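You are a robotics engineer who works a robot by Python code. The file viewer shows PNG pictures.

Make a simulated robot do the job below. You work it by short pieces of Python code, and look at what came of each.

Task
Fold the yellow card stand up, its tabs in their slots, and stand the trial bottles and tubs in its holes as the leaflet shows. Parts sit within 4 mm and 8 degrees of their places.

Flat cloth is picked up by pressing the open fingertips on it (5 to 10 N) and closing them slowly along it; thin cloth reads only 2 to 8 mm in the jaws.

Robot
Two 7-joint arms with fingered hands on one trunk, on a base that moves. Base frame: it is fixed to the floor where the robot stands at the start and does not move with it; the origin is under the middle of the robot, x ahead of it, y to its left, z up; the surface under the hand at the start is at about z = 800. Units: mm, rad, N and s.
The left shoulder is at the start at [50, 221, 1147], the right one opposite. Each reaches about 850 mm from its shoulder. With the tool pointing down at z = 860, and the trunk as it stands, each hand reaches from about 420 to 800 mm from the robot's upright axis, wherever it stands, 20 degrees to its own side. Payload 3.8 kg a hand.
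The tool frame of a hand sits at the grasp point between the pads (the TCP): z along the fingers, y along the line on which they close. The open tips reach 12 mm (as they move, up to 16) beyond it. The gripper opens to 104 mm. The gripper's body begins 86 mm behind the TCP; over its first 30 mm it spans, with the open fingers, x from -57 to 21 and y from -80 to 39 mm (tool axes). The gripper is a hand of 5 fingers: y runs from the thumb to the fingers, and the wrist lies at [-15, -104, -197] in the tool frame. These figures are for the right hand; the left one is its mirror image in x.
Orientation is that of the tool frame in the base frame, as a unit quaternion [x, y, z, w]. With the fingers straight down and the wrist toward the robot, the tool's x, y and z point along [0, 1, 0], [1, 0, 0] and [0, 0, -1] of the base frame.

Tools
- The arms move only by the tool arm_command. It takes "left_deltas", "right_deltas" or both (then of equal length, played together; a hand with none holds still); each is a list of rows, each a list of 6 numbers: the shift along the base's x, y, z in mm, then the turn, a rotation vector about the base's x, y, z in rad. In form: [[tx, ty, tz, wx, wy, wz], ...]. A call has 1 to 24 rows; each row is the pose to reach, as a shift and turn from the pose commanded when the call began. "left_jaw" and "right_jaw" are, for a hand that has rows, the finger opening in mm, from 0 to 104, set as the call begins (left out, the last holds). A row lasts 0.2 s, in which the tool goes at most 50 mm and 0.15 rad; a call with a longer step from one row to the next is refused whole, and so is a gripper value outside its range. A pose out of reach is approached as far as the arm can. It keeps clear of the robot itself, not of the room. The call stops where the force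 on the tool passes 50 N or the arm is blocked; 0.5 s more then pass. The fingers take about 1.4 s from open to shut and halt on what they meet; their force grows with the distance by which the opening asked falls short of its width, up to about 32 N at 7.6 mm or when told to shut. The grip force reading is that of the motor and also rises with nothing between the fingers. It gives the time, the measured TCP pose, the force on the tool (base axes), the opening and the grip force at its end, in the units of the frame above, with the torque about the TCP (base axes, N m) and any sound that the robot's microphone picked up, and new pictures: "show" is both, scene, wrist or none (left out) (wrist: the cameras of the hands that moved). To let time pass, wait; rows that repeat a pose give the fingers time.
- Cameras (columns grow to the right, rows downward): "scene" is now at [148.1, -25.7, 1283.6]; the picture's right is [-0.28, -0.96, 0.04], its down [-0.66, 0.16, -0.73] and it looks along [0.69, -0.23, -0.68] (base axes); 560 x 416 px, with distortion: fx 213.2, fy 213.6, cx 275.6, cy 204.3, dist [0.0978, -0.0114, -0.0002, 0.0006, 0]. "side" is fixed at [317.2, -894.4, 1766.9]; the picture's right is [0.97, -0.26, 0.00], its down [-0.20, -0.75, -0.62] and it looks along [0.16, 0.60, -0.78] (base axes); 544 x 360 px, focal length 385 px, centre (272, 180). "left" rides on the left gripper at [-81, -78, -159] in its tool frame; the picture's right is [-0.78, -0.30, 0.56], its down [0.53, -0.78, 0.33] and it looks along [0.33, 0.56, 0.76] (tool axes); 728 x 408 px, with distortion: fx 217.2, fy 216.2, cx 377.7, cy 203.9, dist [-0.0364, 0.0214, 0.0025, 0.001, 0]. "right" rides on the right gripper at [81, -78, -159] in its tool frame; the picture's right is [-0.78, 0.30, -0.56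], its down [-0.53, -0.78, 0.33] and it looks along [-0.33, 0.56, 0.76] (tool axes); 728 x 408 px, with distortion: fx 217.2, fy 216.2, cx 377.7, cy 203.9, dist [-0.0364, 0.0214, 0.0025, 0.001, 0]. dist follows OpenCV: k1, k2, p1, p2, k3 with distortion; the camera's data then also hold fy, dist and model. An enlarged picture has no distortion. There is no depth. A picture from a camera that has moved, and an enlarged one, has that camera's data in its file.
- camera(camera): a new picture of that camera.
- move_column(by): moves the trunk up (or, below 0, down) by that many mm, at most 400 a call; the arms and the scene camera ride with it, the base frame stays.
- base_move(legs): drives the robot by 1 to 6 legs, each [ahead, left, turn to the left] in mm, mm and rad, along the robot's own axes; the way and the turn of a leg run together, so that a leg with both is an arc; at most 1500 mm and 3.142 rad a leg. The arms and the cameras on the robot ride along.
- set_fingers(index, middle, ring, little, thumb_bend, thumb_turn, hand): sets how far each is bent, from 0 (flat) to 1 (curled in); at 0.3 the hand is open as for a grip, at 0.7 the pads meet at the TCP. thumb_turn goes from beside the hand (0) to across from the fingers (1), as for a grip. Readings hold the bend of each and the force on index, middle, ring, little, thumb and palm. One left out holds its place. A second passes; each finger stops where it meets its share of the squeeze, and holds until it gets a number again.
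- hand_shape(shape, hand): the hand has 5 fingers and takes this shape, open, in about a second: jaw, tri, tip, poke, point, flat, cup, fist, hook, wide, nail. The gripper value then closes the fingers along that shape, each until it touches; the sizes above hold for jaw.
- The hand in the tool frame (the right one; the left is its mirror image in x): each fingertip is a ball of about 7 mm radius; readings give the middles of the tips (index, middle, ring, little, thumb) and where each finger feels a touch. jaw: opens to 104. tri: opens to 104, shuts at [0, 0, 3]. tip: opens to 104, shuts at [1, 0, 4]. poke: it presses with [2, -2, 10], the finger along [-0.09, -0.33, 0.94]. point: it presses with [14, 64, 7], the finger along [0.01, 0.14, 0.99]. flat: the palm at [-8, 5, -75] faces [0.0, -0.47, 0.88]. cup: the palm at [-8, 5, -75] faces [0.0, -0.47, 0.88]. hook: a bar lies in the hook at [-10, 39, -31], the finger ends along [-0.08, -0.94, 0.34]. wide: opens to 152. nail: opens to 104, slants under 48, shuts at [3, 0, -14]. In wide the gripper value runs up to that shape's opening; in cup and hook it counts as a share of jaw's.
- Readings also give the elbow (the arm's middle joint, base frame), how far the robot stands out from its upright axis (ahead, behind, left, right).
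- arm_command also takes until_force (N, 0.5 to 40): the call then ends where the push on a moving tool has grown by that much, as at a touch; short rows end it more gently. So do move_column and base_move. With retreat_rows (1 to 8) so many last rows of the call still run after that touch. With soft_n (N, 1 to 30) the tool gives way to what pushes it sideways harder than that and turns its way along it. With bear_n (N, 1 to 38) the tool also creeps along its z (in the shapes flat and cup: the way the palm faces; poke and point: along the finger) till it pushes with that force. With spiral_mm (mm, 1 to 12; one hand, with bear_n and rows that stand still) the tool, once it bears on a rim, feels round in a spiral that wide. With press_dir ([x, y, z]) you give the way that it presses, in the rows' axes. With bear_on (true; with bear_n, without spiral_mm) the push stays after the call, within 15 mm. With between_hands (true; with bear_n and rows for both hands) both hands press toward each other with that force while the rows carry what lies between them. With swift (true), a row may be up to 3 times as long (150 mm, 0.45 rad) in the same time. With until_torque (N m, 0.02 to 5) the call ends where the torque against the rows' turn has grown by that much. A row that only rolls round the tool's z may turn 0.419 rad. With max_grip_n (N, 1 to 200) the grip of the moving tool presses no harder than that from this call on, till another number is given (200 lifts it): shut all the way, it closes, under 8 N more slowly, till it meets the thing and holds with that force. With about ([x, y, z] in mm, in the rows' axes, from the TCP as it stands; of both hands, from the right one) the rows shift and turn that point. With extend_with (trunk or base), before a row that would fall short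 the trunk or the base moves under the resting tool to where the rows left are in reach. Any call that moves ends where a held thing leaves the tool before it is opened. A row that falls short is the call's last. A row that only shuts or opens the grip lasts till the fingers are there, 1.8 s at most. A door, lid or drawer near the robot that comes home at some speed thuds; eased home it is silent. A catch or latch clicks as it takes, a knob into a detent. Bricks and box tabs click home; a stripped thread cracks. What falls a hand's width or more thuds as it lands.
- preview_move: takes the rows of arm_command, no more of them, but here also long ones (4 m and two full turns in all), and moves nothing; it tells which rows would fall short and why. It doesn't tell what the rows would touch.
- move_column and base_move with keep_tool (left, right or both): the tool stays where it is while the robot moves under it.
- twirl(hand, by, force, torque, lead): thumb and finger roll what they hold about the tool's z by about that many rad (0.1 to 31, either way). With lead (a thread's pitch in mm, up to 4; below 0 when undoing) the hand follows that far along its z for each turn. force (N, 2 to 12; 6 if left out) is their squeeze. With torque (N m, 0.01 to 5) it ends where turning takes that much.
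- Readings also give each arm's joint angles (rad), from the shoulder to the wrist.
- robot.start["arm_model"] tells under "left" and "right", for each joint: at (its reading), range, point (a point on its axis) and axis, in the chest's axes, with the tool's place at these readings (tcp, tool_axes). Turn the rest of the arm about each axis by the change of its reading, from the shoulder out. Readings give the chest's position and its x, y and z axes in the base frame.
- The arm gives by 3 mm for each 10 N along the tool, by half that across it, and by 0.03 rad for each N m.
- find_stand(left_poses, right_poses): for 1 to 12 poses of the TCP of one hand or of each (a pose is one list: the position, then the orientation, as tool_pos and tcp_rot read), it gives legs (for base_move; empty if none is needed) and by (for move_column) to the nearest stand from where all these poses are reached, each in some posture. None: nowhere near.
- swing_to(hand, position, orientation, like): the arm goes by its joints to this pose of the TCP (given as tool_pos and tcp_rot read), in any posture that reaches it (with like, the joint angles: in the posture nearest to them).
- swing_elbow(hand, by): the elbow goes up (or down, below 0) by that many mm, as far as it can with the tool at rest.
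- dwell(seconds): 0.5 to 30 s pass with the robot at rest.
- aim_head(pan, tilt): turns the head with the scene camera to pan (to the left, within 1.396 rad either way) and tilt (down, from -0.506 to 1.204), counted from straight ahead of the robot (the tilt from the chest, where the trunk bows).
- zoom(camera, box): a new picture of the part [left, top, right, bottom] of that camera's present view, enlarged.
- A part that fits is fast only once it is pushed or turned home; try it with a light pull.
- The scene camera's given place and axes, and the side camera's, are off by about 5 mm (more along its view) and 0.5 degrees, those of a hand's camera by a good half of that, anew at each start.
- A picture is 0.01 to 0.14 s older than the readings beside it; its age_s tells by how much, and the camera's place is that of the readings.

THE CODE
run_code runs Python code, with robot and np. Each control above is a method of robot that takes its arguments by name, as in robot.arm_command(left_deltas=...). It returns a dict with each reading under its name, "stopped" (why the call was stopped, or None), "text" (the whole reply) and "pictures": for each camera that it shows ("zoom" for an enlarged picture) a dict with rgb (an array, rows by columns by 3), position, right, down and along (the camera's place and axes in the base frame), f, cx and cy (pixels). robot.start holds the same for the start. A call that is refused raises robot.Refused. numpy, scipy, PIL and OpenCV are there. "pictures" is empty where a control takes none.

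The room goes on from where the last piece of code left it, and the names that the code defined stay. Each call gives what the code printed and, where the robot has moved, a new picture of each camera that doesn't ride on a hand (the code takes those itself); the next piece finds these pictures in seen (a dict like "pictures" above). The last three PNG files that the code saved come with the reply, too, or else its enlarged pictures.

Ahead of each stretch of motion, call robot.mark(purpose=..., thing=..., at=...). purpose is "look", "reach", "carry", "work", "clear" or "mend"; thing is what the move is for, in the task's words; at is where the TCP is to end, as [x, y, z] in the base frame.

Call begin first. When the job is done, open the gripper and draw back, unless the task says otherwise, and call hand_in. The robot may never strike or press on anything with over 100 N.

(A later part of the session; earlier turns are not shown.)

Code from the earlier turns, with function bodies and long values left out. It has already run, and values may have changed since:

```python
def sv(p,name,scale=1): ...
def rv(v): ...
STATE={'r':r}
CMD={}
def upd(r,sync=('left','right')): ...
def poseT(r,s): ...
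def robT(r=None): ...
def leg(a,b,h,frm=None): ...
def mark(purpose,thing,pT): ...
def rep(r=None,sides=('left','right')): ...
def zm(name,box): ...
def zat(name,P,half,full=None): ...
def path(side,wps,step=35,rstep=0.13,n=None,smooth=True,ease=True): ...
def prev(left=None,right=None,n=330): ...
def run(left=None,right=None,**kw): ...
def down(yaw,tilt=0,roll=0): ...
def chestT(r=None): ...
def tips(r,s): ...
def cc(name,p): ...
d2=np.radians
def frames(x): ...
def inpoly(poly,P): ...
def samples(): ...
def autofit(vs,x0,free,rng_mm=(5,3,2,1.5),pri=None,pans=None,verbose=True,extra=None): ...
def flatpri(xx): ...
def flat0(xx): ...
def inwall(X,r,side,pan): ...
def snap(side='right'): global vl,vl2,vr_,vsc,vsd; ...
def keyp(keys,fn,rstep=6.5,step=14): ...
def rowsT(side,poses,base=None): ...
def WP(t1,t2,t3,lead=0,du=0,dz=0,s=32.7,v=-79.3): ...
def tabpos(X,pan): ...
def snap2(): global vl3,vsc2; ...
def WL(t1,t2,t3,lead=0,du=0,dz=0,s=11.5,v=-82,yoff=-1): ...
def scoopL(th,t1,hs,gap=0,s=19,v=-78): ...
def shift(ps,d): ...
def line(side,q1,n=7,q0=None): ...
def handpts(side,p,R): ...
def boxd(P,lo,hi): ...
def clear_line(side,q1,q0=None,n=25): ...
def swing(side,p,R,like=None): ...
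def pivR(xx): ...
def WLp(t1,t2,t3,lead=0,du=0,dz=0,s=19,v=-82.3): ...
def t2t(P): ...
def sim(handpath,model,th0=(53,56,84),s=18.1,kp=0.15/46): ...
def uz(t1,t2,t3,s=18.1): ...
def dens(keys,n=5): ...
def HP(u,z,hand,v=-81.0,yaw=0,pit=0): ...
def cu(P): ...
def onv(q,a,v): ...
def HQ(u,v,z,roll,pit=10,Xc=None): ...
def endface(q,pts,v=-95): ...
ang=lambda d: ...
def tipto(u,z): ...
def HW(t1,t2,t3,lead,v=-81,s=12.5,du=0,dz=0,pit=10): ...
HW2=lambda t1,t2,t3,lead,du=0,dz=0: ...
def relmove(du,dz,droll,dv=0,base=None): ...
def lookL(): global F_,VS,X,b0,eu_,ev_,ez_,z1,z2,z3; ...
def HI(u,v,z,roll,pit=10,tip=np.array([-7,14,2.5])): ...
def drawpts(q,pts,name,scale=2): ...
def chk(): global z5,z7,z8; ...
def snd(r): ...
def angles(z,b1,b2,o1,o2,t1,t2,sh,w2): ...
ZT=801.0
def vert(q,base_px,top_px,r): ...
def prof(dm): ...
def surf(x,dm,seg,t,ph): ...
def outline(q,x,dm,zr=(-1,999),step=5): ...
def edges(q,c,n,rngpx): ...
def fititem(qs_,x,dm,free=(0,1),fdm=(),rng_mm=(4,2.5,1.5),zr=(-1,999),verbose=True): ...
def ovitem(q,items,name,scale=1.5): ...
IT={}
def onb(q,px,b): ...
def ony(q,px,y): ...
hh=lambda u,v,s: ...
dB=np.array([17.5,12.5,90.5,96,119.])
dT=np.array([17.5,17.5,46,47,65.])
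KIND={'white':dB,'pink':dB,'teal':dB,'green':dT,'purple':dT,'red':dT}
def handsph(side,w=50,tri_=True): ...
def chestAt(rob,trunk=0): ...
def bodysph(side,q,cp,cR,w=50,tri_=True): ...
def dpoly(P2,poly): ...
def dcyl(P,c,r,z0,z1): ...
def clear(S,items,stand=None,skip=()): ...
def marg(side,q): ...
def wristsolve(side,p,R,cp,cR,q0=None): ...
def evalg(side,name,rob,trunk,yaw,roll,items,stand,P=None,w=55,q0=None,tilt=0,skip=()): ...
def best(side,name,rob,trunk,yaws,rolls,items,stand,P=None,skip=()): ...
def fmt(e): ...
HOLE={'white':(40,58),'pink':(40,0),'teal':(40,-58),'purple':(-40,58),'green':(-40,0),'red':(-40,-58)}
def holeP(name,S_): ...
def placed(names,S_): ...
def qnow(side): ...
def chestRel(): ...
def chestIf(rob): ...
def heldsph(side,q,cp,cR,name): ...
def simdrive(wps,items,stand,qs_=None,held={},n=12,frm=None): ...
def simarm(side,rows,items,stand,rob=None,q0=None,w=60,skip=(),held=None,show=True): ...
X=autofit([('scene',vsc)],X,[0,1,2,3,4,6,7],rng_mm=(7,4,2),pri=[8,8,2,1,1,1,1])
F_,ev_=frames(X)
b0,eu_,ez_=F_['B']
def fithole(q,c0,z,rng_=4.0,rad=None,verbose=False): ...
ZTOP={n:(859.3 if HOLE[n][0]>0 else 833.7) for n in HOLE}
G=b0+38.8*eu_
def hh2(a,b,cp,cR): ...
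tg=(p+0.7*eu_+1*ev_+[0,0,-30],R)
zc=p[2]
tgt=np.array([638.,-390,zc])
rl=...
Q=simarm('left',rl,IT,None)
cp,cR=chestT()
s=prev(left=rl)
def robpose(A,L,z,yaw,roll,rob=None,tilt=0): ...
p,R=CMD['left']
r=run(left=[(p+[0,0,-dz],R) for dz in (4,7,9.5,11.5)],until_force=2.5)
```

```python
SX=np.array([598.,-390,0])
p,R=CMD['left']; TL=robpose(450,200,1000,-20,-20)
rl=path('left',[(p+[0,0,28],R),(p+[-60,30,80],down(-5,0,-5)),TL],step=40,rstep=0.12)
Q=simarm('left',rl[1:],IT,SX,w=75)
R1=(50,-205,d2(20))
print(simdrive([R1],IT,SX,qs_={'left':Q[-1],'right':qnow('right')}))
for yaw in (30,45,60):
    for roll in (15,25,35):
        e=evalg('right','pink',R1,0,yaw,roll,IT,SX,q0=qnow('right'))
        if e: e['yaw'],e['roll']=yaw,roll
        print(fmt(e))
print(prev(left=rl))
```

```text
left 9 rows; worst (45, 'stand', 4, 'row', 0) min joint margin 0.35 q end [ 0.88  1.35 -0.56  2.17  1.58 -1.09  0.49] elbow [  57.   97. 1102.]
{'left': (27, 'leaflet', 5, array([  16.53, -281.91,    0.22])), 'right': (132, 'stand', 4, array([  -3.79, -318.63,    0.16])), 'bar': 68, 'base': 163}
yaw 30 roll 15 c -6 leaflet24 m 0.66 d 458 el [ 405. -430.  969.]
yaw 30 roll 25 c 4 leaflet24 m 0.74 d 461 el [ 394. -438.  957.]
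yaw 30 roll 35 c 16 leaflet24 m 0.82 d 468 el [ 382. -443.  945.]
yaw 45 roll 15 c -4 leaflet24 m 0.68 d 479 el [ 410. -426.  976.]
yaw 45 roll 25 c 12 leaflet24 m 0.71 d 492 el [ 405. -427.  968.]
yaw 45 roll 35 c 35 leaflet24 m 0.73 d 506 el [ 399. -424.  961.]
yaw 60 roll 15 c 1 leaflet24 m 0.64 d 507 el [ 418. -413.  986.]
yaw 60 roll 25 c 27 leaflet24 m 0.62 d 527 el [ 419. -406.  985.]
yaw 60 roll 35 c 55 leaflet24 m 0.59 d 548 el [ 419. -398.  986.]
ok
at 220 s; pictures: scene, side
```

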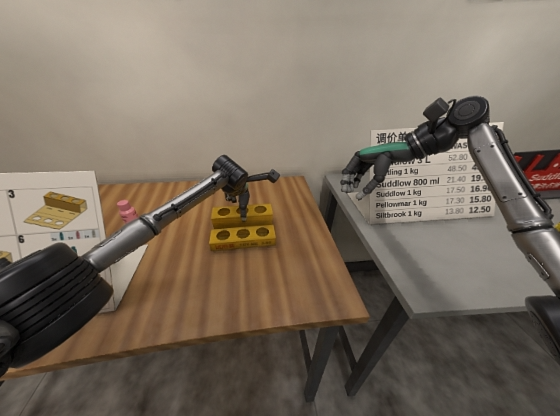

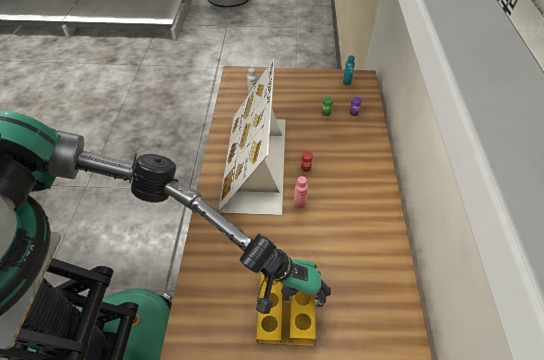

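```python
TLr=(420,250,1010,-15,-32)
TL=robpose(*TLr)
rl=path('left',[(p+[0,0,28],R),(p+[-60,30,80],down(-5,0,-5)),TL],step=40,rstep=0.12)
Q=simarm('left',rl[1:],IT,SX,w=75)
for R1 in ((30,-215,d2(20)),(20,-230,d2(22)),(40,-230,d2(24))):
    print(R1,simdrive([R1],IT,SX,qs_={'left':Q[-1],'right':qnow('right')}))
    for yaw,roll in ((55,35),(60,30),(65,30)):
        e=evalg('right','pink',R1,0,yaw,roll,IT,SX,q0=qnow('right'))
        if e: e['yaw'],e['roll']=yaw,roll
        print('  ',fmt(e))
    for yaw in (0,30,60):
        e=evalg('right','pink',R1,0,yaw,33,{},SX,P=holeP('pink',SX)+[0,0,170],q0=qnow('right')); e['yaw'],e['roll']=yaw,33; print('   put',fmt(e))
print(prev(left=rl))
```

```text
left 10 rows; worst (48, 'stand', 4, 'row', 0) min joint margin 0.35 q end [ 0.69  1.81 -0.56  2.16  2.21 -0.73  0.15] elbow [ -22.  103. 1203.]
(30, -215, np.float64(0.3490658503988659)) {'left': (73, 'leaflet', 5, array([ -22.47, -339.31,    0.13])), 'right': (132, 'stand', 4, array([ -13.31, -322.31,    0.16])), 'bar': 88, 'base': 166}
   yaw 55 roll 35 c 48 leaflet24 m 0.65 d 556 el [ 402. -399.  991.]
   yaw 60 roll 30 c 41 leaflet24 m 0.62 d 560 el [ 408. -393. 1000.]
   yaw 65 roll 30 c 47 leaflet24 m 0.58 d 573 el [ 414. -382. 1012.]
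   put yaw 0 roll 33 c 96 stand4 m 0.54 d 393 el [ 260. -625.  984.]
   put yaw 30 roll 33 c 96 stand4 m 0.56 d 474 el [ 310. -606. 1000.]
   put yaw 60 roll 33 c 96 stand4 m 0.22 d 552 el [ 374. -561. 1033.]
(20, -230, np.float64(0.3839724354387525)) {'left': (77, 'leaflet', 5, array([ -44.15, -375.11,    0.07])), 'right': (132, 'stand', 4, array([ -17.74, -329.06,    0.18])), 'bar': 96, 'base': 166}
   yaw 55 roll 35 c 48 leaflet24 m 0.66 d 563 el [ 402. -400.  996.]
   yaw 60 roll 30 c 41 leaflet24 m 0.63 d 567 el [ 407. -394. 1006.]
   yaw 65 roll 30 c 47 leaflet24 m 0.59 d 580 el [ 412. -382. 1018.]
   put yaw 0 roll 33 c 96 stand4 m 0.54 d 394 el [ 263. -633.  985.]
   put yaw 30 roll 33 c 96 stand4 m 0.58 d 474 el [ 311. -613. 1000.]
   put yaw 60 roll 33 c 96 stand4 m 0.23 d 552 el [ 375. -567. 1033.]
(40, -230, np.float64(0.4188790204786391)) {'left': (75, 'leaflet', 5, array([ -28.8 , -361.23,    0.12])), 'right': (132, 'stand', 4, array([  -7.9 , -330.48,    0.19])), 'bar': 75, 'base': 161}
   yaw 55 roll 35 c 48 leaflet24 m 0.66 d 537 el [ 417. -414.  978.]
   yaw 60 roll 30 c 41 leaflet24 m 0.63 d 540 el [ 423. -409.  987.]
   yaw 65 roll 30 c 47 leaflet24 m 0.58 d 554 el [ 429. -399.  997.]
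   put yaw 0 roll 33 c 96 stand4 m 0.44 d 370 el [ 269. -628.  971.]
   put yaw 30 roll 33 c 96 stand4 m 0.58 d 451 el [ 316. -620.  994.]
   put yaw 60 roll 33 c 96 stand4 m 0.27 d 528 el [ 379. -586. 1026.]
ok
at 220 s; pictures: scene, side
```

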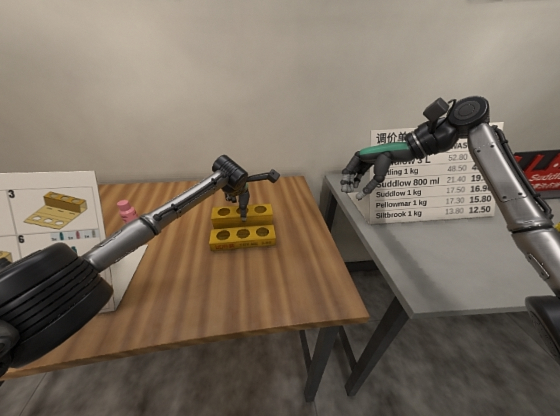

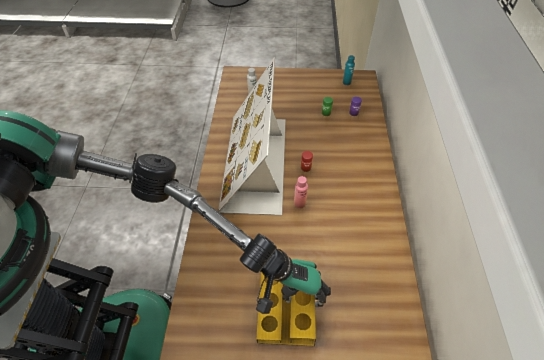

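```python
TLr=(430,215,1005,-20,-25); TL=robpose(*TLr); R1=(25,-220,d2(20))
p,R=CMD['left']
mark('clear','card stand',TL[0])
r=run(left=[(p,R)],left_jaw=76); print(r['left_width'],r['left_finger forces'])
rl=path('left',[(p+[0,0,28],R),(p+[-60,30,80],down(-5,0,-5)),TL],step=40,rstep=0.12)
s=prev(left=rl); print(s)
if s=='ok' and r['left_width']>68:
    r=run(left=rl); rep(r); snd(r)
    print(simdrive([R1],IT,SX))
    vsc=zat('scene',np.r_[SX[:2],830],55); vsd=zat('side',np.r_[SX[:2],830],60); sv(vsc,'a.png',2); sv(vsd,'b.png',1.5)
    X[:3]=[598,-390,0]
    X=autofit([('scene',vsc)],X,[0,1,2],rng_mm=(7,4,2),pri=[8,8,3]); F_,ev_=frames(X); b0,eu_,ez_=F_['B']
    Xs=autofit([('side',vsd)],X,[0,1,2],rng_mm=(7,4,2),pri=[8,8,3])
```

```text
76.5 [0.0, 0.0, 0.0, 0.1, 0.1, 0.0]
ok
  off left [0.38 3.65 2.8 ] 0.006682117833838282
t 224.7 stopped None robT [ -64.45 -404.2     0.  ] chest [-176.7, -368.8, 1147.7] [ 0.94 -0.31 -0.15]
  left pT [ 365.78 -185.02 1007.8 ] z [-0.15 -0.4  -0.9 ] y [ 0.94 -0.34 -0.  ] F [ 0.22 -0.35 -0.2 ] M [ 0.03 -0.01  0.03] w 76.5 g 0.2 ff [0.0, 0.1, 0.1, 0.0, 0.0, 0.0] 
    q [0.592, 1.566, -0.325, 2.187, 1.84, -0.937, 0.37] elbow [  18.12  107.67 1144.8 ]
  right pT [ 490.42 -658.59 1010.  ] z [-0.25  0.43 -0.87] y [0.86 0.5  0.  ] F [-0.06 -0.13  0.6 ] M [0.01 0.04 0.01] w 22.5 g 0.0 ff [0.0, 0.0, 0.0, 0.0, 0.0, 0.0] 
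    q [0.958, 0.7, -0.194, 1.449, 1.438, -1.646, -0.035] elbow [ 168.54 -810.59 1007.6 ]
[]
{'left': (64, 'leaflet', 5, array([ -15.85, -324.38,    0.16])), 'right': (133, 'stand', 4, array([  19.58, -237.91,    0.32])), 'bar': 93, 'base': 167}
{'scene:B': (26, 1.3), 'scene:T1': (25, 1.26), 'scene:T2': (37, 0.39), 'scene:T3': (10, 0.44), 'scene:L1': (29, 0.38), 'scene:L2': (12, 0.24)} shifts [-0.04  0.09]
fit [ 595.24 -386.55   -0.12   91.13   89.55   90.8    86.89   91.76   89.73    0.      0.      0.  ]
{'side:B': (5, 0.92), 'side:T2': (25, 0.15), 'side:L2': (21, 0.41)} shifts [-0.   -0.03]
fit [ 596.93 -385.77   -0.36   91.13   89.55   90.8    86.89   91.76   89.73    0.      0.      0.  ]
at 225 s; pictures: scene, side, a.png, b.png
```

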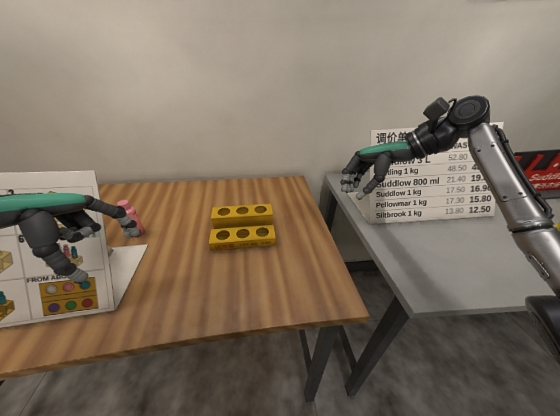

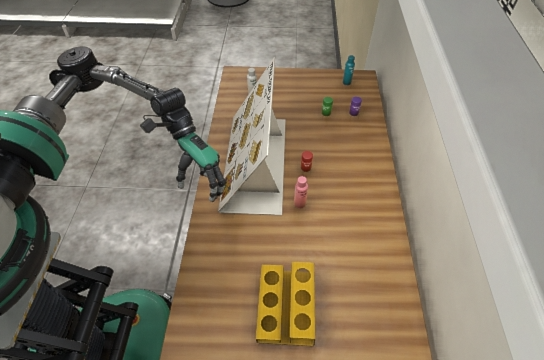

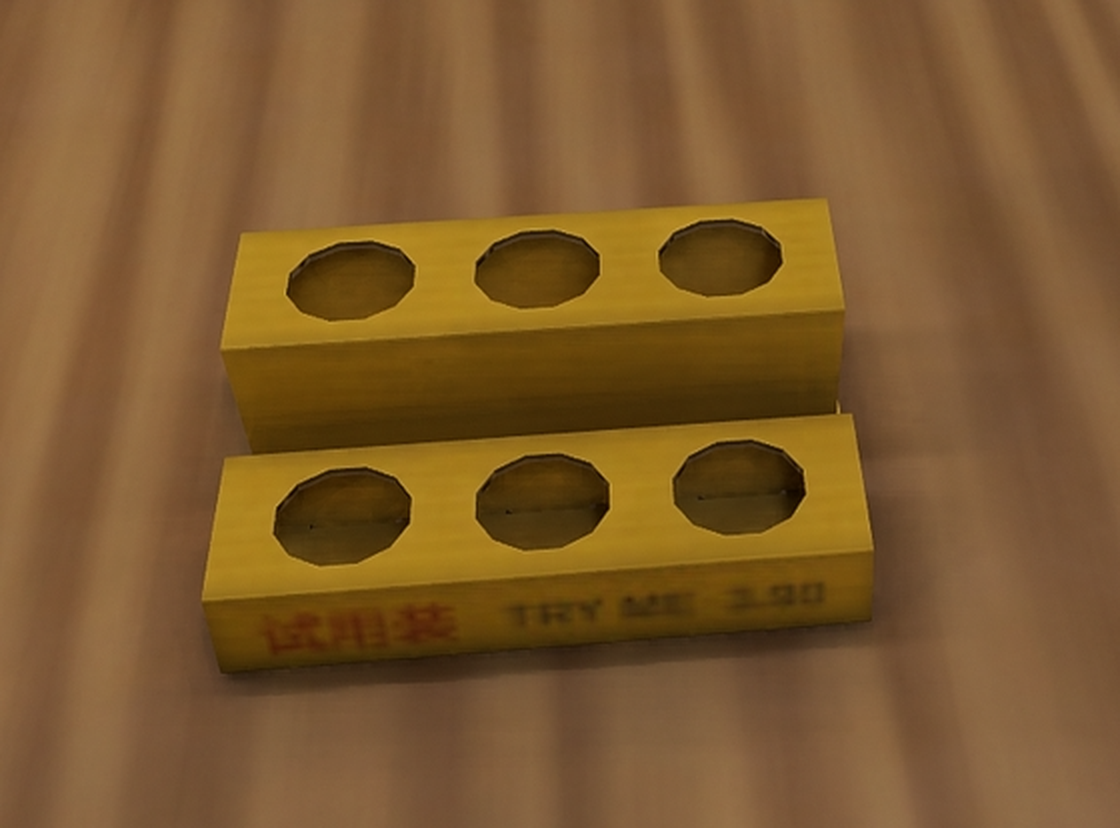

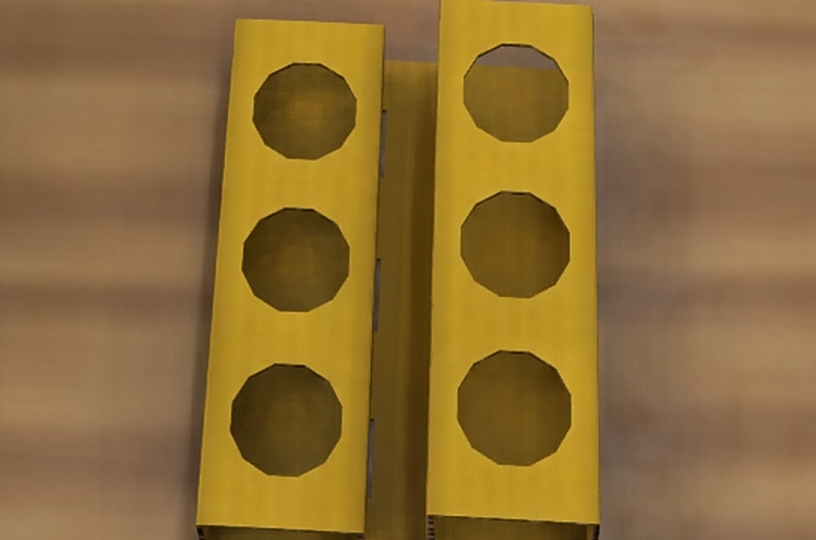

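```python
SX=X[:3].copy()
mark('reach','pink bottle',np.r_[IT['pink'][:2],ZT+108])
r=upd(robot.base_move(legs=[leg(*R1)])); rep(r); snd(r)
r=upd(robot.hand_shape(shape='tri',hand='right'),sync=()); print(r['right_shape'],r['right_width'],r['right_fingertips'])
vsc=zat('scene',IT['pink'][:3]+[0,0,60],45); vsd=zat('side',IT['pink'][:3]+[0,0,60],45); vr_=zat('right',IT['pink'][:3]+[0,0,60],60)
for cn,p_ in (('scene',vsc),('side',vsd),('right',vr_)):
    try: print(cn,end=' '); x,_=fititem([cc(cn,p_)],IT['pink'],dB,rng_mm=(8,4,2))
    except Exception as e: print(e)
ovitem(cc('scene',vsc),[(IT['pink'],dB)],'a.png'); ovitem(cc('right',vr_),[(IT['pink'],dB)],'b.png')
```

```text
t 226.7 stopped None robT [  28.31 -224.65    0.33] chest [-29.5, -220.3, 1148.3] [ 0.99  0.02 -0.15]
  left pT [ 361.69  125.93 1007.1 ] z [-0.01 -0.43 -0.9 ] y [ 1.   -0.01 -0.  ] F [ 0.34 -0.41 -0.2 ] M [-0.03  0.02 -0.01] w 76.5 g 0.1 ff [0.0, 0.1, 0.0, 0.0, 0.0, 0.0] 
    q [0.592, 1.566, -0.325, 2.187, 1.84, -0.937, 0.37] elbow [ -64.04  287.38 1146.9 ]
  right pT [ 634.84 -279.82 1008.6 ] z [-0.38  0.33 -0.87] y [0.65 0.76 0.  ] F [0.48 0.79 0.  ] M [0.02 0.02 0.02] w 22.5 g 0.0 ff [0.0, 0.1, 0.0, 0.0, 0.0, 0.1] 
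    q [0.958, 0.7, -0.194, 1.449, 1.438, -1.646, -0.035] elbow [ 381.4  -531.45 1006.5 ]
[]
tri 98.2 [[8.1, 55.6, 3.8], [-8.0, 57.7, 3.8], [-24.5, -6.9, -53.0], [-37.8, -8.4, -57.7], [-0.4, -58.3, 1.5]]
scene fit [634.9 -61.  801. ] tilt deg [0. 0.] dims [ 17.5  12.5  90.5  96.  119. ] n 26 med|r| 0.69
side fit [629.7 -65.8 801. ] tilt deg [0. 0.] dims [ 17.5  12.5  90.5  96.  119. ] n 85 med|r| 0.45
right fit [629.6 -65.1 801. ] tilt deg [0. 0.] dims [ 17.5  12.5  90.5  96.  119. ] n 139 med|r| 0.73
at 228 s; pictures: scene, side, a.png, b.png
```

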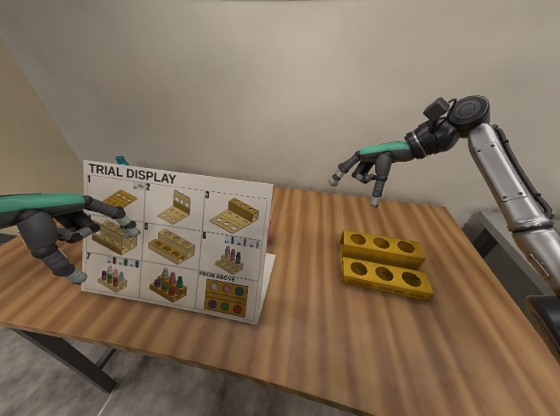

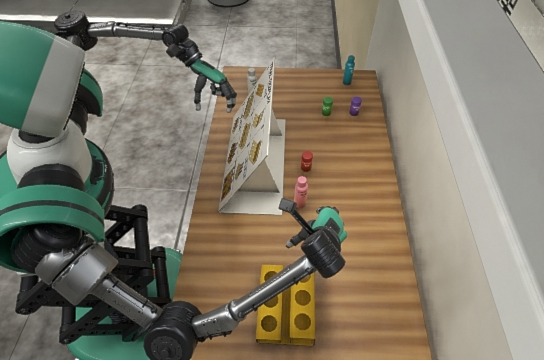

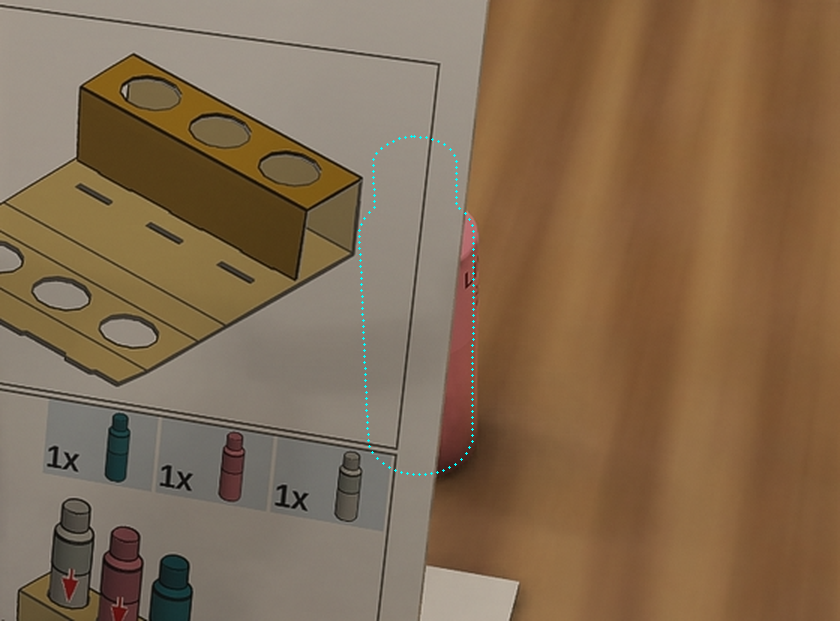

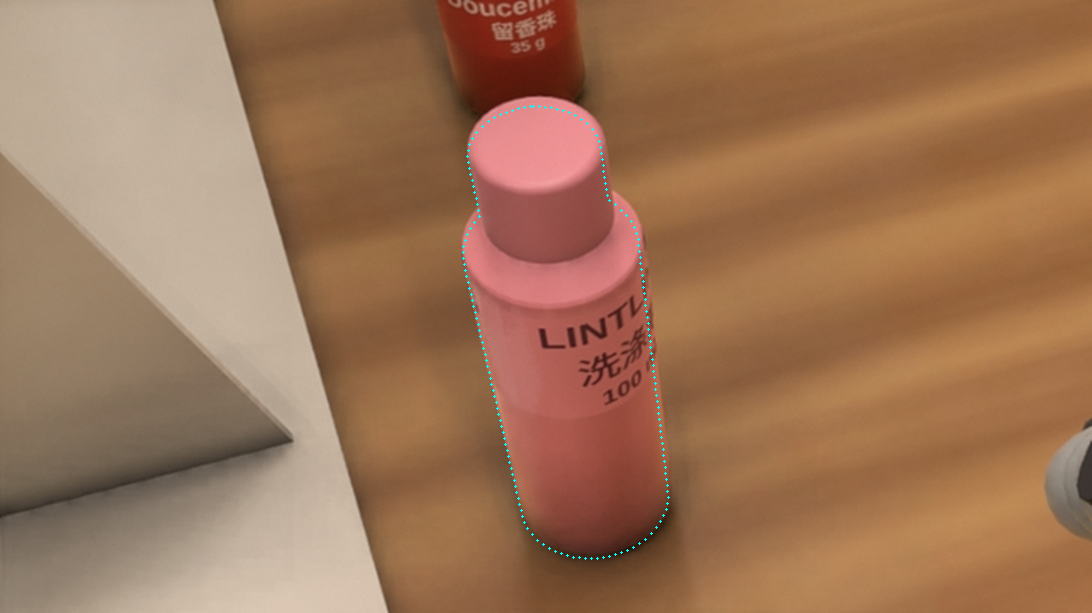

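```python
lf=zm('scene',[80,235,270,335]); sv(lf,'a.png',2.2)
x,dd=fititem([cc('right',vr_)],IT['pink'],dB,fdm=(0,1,2,3,4),rng_mm=(4,2,1.5))
def grasp(name,yaw,roll,x=None):
    x=IT[name] if x is None else x; R=down(yaw,0,roll); H=KIND[name][4]
    c=np.r_[x[:2],x[2]+H-(10.5 if H>100 else 12)]; return c-R@np.array([0,0.5,3.2]),R
Gp,Rp=grasp('pink',57,32)
pre=(Gp-45*Rp[:,2],Rp)
rr=path('right',[pre],step=35); Q=simarm('right',rr+[(Gp,Rp)],IT,SX,w=58,skip=('pink',))
s=prev(right=rr); print(s)
if s=='ok':
    r=run(right=rr,right_jaw=56); rep(r,('right',)); snd(r); print(r['right_fingertips'])
    vr_=zat('right',IT['pink'][:3]+[0,0,75],85); x,_=fititem([cc('right',vr_)],IT['pink'],dB,rng_mm=(5,3,1.5)); ovitem(cc('right',vr_),[(x,dB)],'b.png')
    print('track',poseT(r,'right')[0]-CMD['right'][0])
```

```text
fit [630.1 -64.8 801. ] tilt deg [0. 0.] dims [ 18.2  13.   90.9 100.  119.6] n 140 med|r| 0.07
right 7 rows; worst (45, 'leaflet', 24, 'row', 6) min joint margin 0.41 q end [ 1.13  0.31 -0.59  1.07  1.33 -1.33 -0.13] elbow [ 407. -404. 1006.]
ok
t 230.0 stopped None robT [  28.17 -225.22    0.33] chest [-31.2, -221.4, 1147.7] [ 0.99  0.02 -0.15]
  right pT [649.42 -83.61 950.  ] z [-0.44  0.29 -0.85] y [0.55 0.84 0.  ] F [ 0.82  0.06 -0.3 ] M [ 0.01  0.01 -0.01] w 56.0 g 0.1 ff [0.0, 0.1, 0.0, 0.0, 0.0, 0.0] 
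    q [1.194, 0.265, -0.464, 0.995, 1.258, -1.447, -0.157] elbow [ 415.35 -391.3  1024.8 ]
[]
[[8.6, 34.9, 4.4], [-9.9, 34.9, 3.8], [-24.5, -7.0, -55.3], [-36.1, -9.1, -62.2], [0.2, -36.0, 2.9]]
fit [628.5 -65.3 801. ] tilt deg [0. 0.] dims [ 17.5  12.5  90.5  96.  119. ] n 79 med|r| 0.33
track [-1.02 -2.84 -0.38]
at 230 s; pictures: scene, side, a.png, b.png
```

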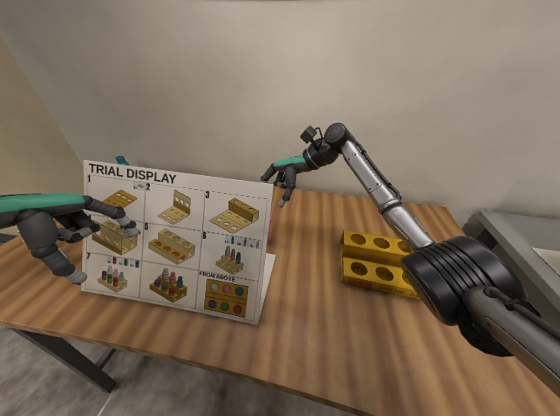

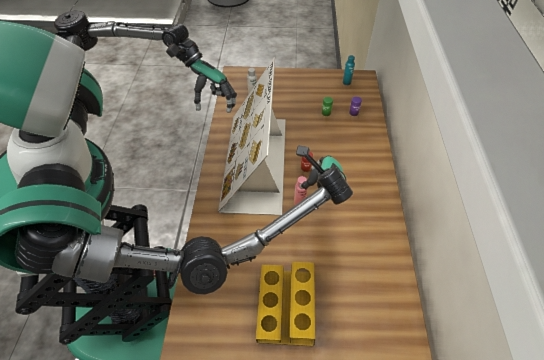

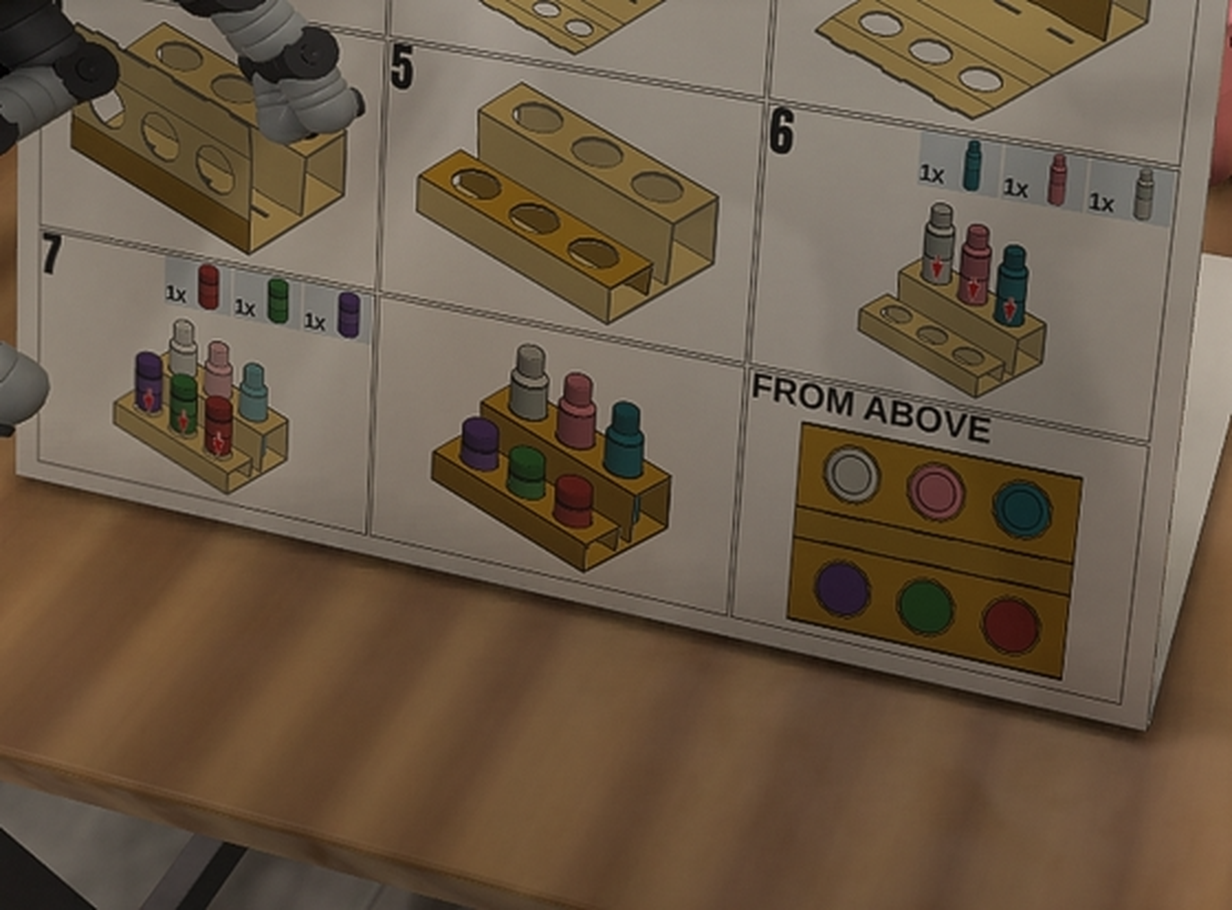

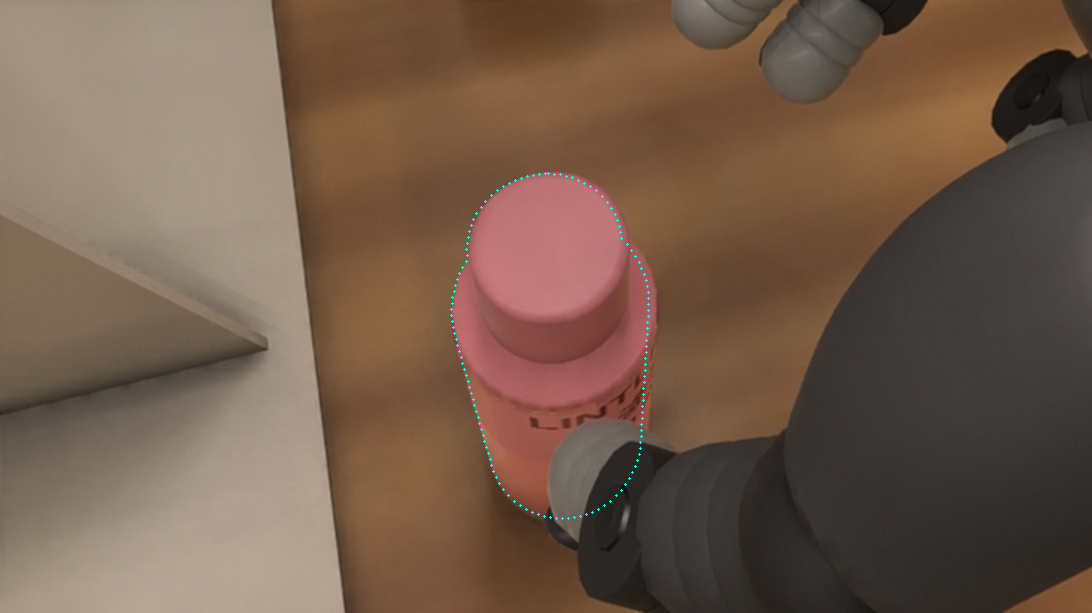

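```python
dB[:]=[18.1,13,91,97,120]; dT[:]=[18.1,17.8,46,47,65]
x,_=fititem([cc('right',vr_)],x,dB,rng_mm=(3,2,1.5)); IT['pink']=x
Gp,Rp=grasp('pink',57,32)
err=poseT(STATE['r'],'right')[0]-CMD['right'][0]
rr=path('right',[(Gp-0.6*err,Rp)],step=16); s=prev(right=rr); print(s)
if s=='ok':
    r=run(right=rr,right_jaw=46); rep(r,('right',)); print('miss',poseT(r,'right')[0]-Gp)
    vr_=zat('right',IT['pink'][:3]+[0,0,85],85); x,_=fititem([cc('right',vr_)],IT['pink'],dB,rng_mm=(3,2,1.5),zr=(60,130)); ovitem(cc('right',vr_),[(x,dB)],'b.png')
    print((tips(r,'right')[[0,1,4]]-np.r_[x[:2],ZT])@down(57))
```

```text
fit [629.1 -66.2 801. ] tilt deg [0. 0.] dims [ 18.1  13.   91.   97.  120. ] n 99 med|r| 0.16
ok
t 231.1 stopped None robT [  28.17 -225.22    0.33] chest [-31.2, -221.3, 1147.7] [ 0.99  0.02 -0.15]
  right pT [632.83 -64.92 915.  ] z [-0.44  0.29 -0.85] y [0.55 0.84 0.  ] F [-0.   -0.32  0.1 ] M [0.   0.03 0.  ] w 46.5 g 0.1 ff [0.0, 0.1, 0.0, 0.0, 0.1, 0.0] 
    q [1.108, 0.246, -0.482, 1.052, 1.23, -1.388, -0.143] elbow [ 402.56 -388.83 1001.2 ]
miss [2.55 2.61 1.79]
fit [629.8 -67.1 801. ] tilt deg [0. 0.] dims [ 18.1  13.   91.   97.  120. ] n 74 med|r| 0.09
[[   7.99   33.39 -115.74]
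 [  -7.72   33.71 -106.15]
 [   0.23  -27.8  -110.5 ]]
at 231 s; pictures: scene, side, b.png
```

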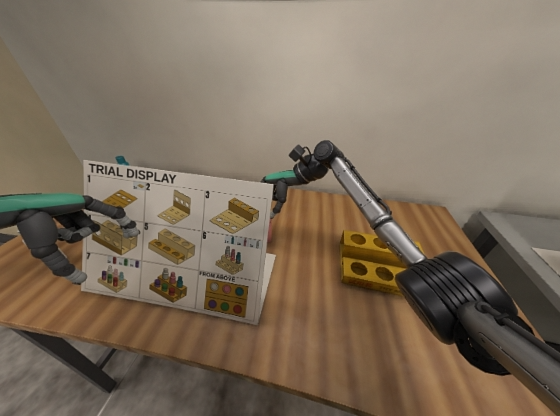

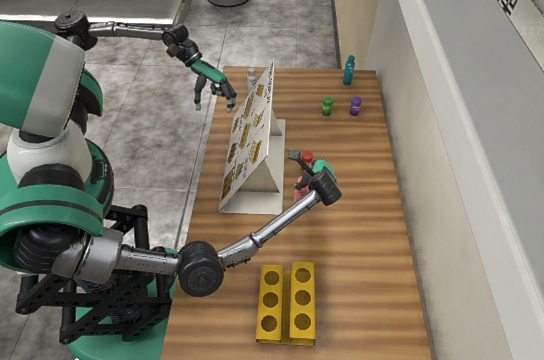

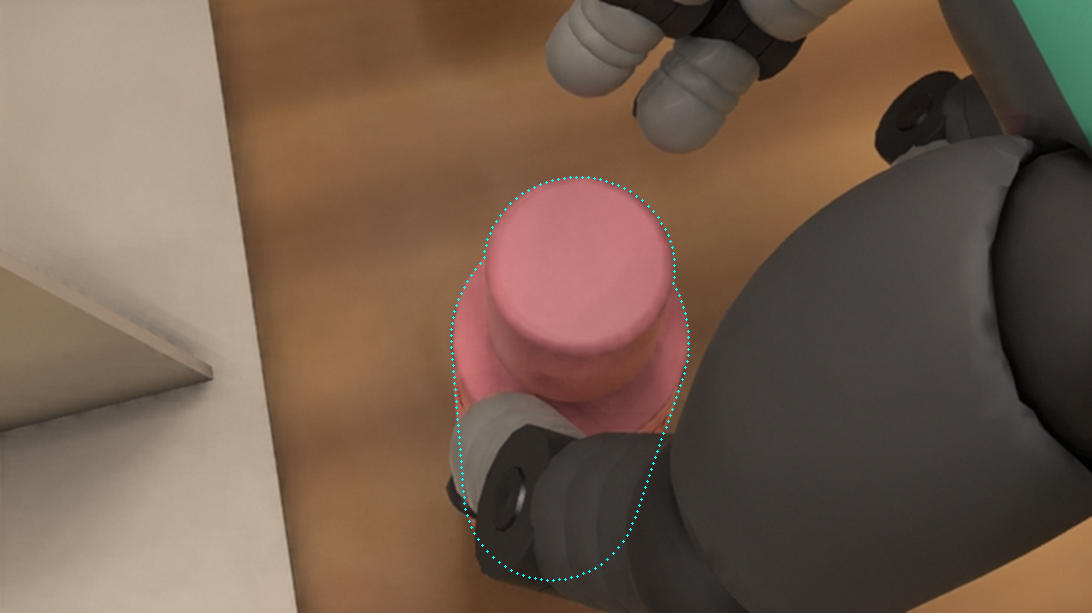

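```python
p,R=CMD['right']; tg=(p-3.2*R[:,1]+[0,0,-2],R)
r=run(right=[tg,tg,tg],right_jaw=33); print(poseT(r,'right')[0],(tips(r,'right')[[0,1,4]]-np.r_[x[:2],ZT])@down(57))
r=run(right=[tg],right_jaw=12,max_grip_n=12); rep(r,('right',)); snd(r)
print((tips(r,'right')[[0,1,4]]-np.r_[x[:2],ZT])@down(57))
vr_=zat('right',IT['pink'][:3]+[0,0,85],85); vsd=zat('side',IT['pink'][:3]+[0,0,60],45)
x2,_=fititem([cc('right',vr_),cc('side',vsd)],x,dB,free=(0,1,3,4),rng_mm=(3,2,1.5)); ovitem(cc('right',vr_),[(x2,dB)],'a.png'); ovitem(cc('side',vsd),[(x2,dB)],'b.png')
```

```text
[630.48 -70.63 912.8 ] [[   5.92   18.63 -112.57]
 [  -8.05   19.53 -104.73]
 [  -0.59  -18.07 -110.68]]
t 233.7 stopped None robT [  28.17 -225.22    0.33] chest [-31.0, -221.3, 1147.7] [ 0.99  0.02 -0.15]
  right pT [630.71 -70.34 912.7 ] z [-0.44  0.29 -0.85] y [0.55 0.84 0.  ] F [-0.06 -0.13 -0.7 ] M [ 0.   -0.01  0.03] w 20.0 g 8.5 ff [3.5, 3.7, 0.0, 0.0, 7.1, 0.0] 
    q [1.093, 0.257, -0.478, 1.077, 1.232, -1.389, -0.138] elbow [ 401.64 -393.76  997.5 ]
[]
[[   7.08   12.48 -113.19]
 [  -8.34   15.29 -103.52]
 [  -1.07  -20.11 -109.59]]
fit [627.8 -63.7 801. ] tilt deg [0.2 1.5] dims [ 18.1  13.   91.   97.  120. ] n 157 med|r| 0.23
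at 234 s; pictures: scene, side, a.png, b.png
```

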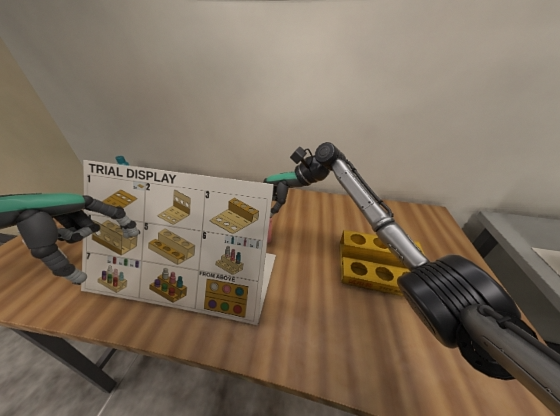

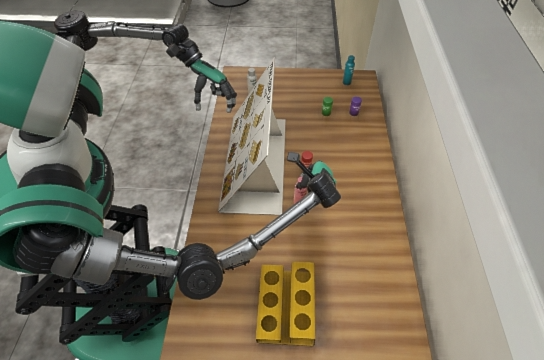

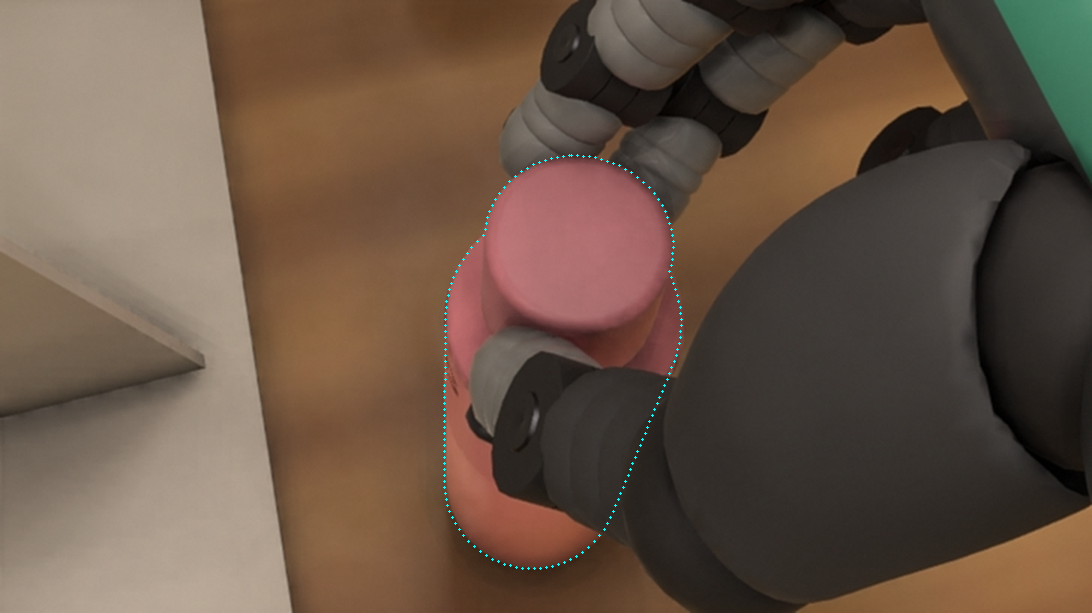

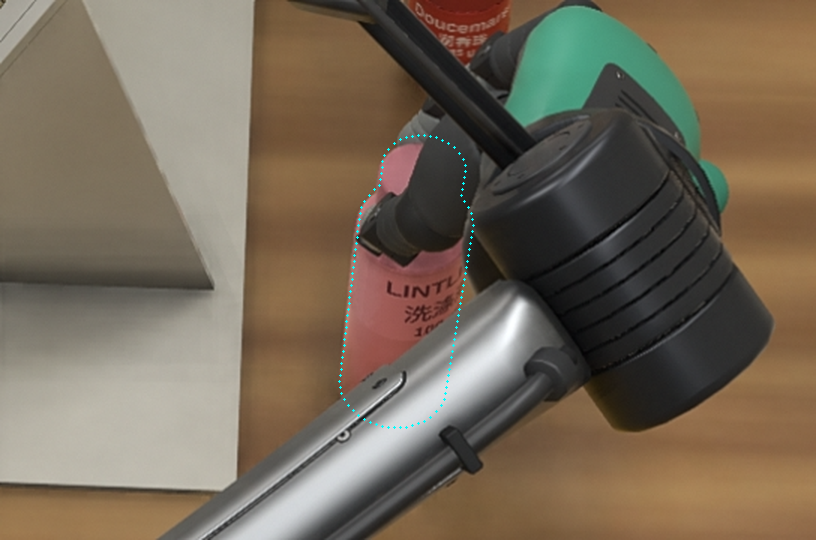

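```python
INH={}
def setinh(side,x):
    p,R=poseT(STATE['r'],side); INH[side]=(R.T@(x[:3]-p),R.T@rv([x[3],x[4],0])[:,2])
def heldx(side,pose=None):
    p,R=pose or poseT(STATE['r'],side); b,ax=INH[side]; ax=R@ax; return np.r_[p+R@b,-ax[1],ax[0]]
def tcpfor(side,bottom,R,upright=True):
    b,ax=INH[side]
    if upright: R=rv(np.cross(R@ax,[0,0,1.]))@R
    return np.array(bottom,float)-R@b,R
setinh('right',x2)
p,R=CMD['right']; Hp=holeP('pink',SX); tg=tcpfor('right',np.r_[Hp[:2],859.3+12],down(25,0,32))
rr=path('right',[(p+[2,-6,22],R),(p+[8,-120,76],down(46,0,32)),(tg[0]+[0,25,9],tg[1]),tg],step=32,rstep=0.1)
others={k:v for k,v in IT.items() if k!='pink'}
Q=simarm('right',rr[2:],others,SX,w=25,held='pink'); s=prev(right=rr); print(s)
def lookplace(side,name,names=None,cams=None):
    global PV
    xh=heldx(side); dm=KIND[name]; Hc=np.r_[holeP(name,SX)[:2],ZTOP[name]]
    PV={side:zat(side,(Hc+xh[:3]+[0,0,dm[4]*.5])/2,70),'scene':zat('scene',Hc+[0,0,dm[4]*.35],48),'side':zat('side',Hc+[0,0,20],50)}
    out={}
    for cn,p_ in PV.items():
        q=cc(cn,p_); ds=[]
        for n in (names or HOLE):
            o=fithole(q,holeP(n,SX),ZTOP[n],rad=19.78)
            if o and o[2]>40: ds.append((n,(o[0][:2]-holeP(n,SX)[:2]).round(1).tolist(),o[2]))
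        print(cn,'holes',ds)
        try:
            print('   ',end=''); x,_=fititem([q],xh,dm,free=(0,1),rng_mm=(4,2.5,1.5),zr=(-1,dm[4]*.45)); out[cn]=x
            print('    bottom-hole',(x[:2]-Hc[:2]).round(1))
        except Exception as e: print(e); x=xh
        ovitem(q,[(x,dm)],{side:'a.png','scene':'b.png','side':'c.png'}[cn])
    print('model bottom-hole',(xh[:3]-Hc).round(1),'tilt',np.degrees(xh[3:]).round(1))
    return out
if s=='ok':
    mark('carry','pink bottle',tg[0]-[0,0,68])
    r=run(right=rr); rep(r,('right',)); snd(r)
    o=lookplace('right','pink')
```

```text
right 10 rows; worst (14, 'stand', 43, 'row', 9) min joint margin 0.52 q end [ 0.43  1.06  0.11  1.72  1.54 -1.32  0.2 ] elbow [ 295. -636. 1015.]
ok
  off right [ 0.15 -2.65  3.24] 0.0033546707958020897
t 236.5 stopped None robT [  28.17 -225.22    0.33] chest [-31.0, -221.9, 1147.4] [ 0.99  0.02 -0.15]
  right pT [ 630.62 -394.64  986.3 ] z [-0.2   0.47 -0.86] y [0.91 0.42 0.01] F [ 0.47 -0.16 -0.8 ] M [-0.01 -0.01 -0.03] w 18.9 g 12.5 ff [5.1, 5.2, 0.0, 0.0, 10.4, 0.0] 
    q [0.471, 0.899, 0.206, 1.721, 1.405, -1.475, 0.192] elbow [ 304.1  -607.46  980.8 ]
[]
right holes [('white', [1.5, -0.1], 96)]
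   fit [ 630.4 -391.6  874.5] tilt deg [0.1 0. ] dims [ 18.1  13.   91.   97.  120. ] n 52 med|r| 0.05
    bottom-hole [-3.4 -5. ]
scene holes [('white', [0.8, 0.0], 96), ('pink', [0.7, 0.1], 66), ('teal', [0.8, 0.1], 96), ('purple', [2.3, -0.1], 48)]
   fit [ 631.2 -392.1  874.5] tilt deg [0.1 0. ] dims [ 18.1  13.   91.   97.  120. ] n 55 med|r| 0.10
    bottom-hole [-2.6 -5.5]
side holes [('purple', [2.1, 1.2], 49)]
   fit [ 634.1 -388.1  874.5] tilt deg [0.1 0. ] dims [ 18.1  13.   91.   97.  120. ] n 11 med|r| 0.58
    bottom-hole [ 0.4 -1.5]
model bottom-hole [ 0.1 -2.5 15.2] tilt [0.1 0. ]
at 237 s; pictures: scene, side, a.png, b.png, c.png
```

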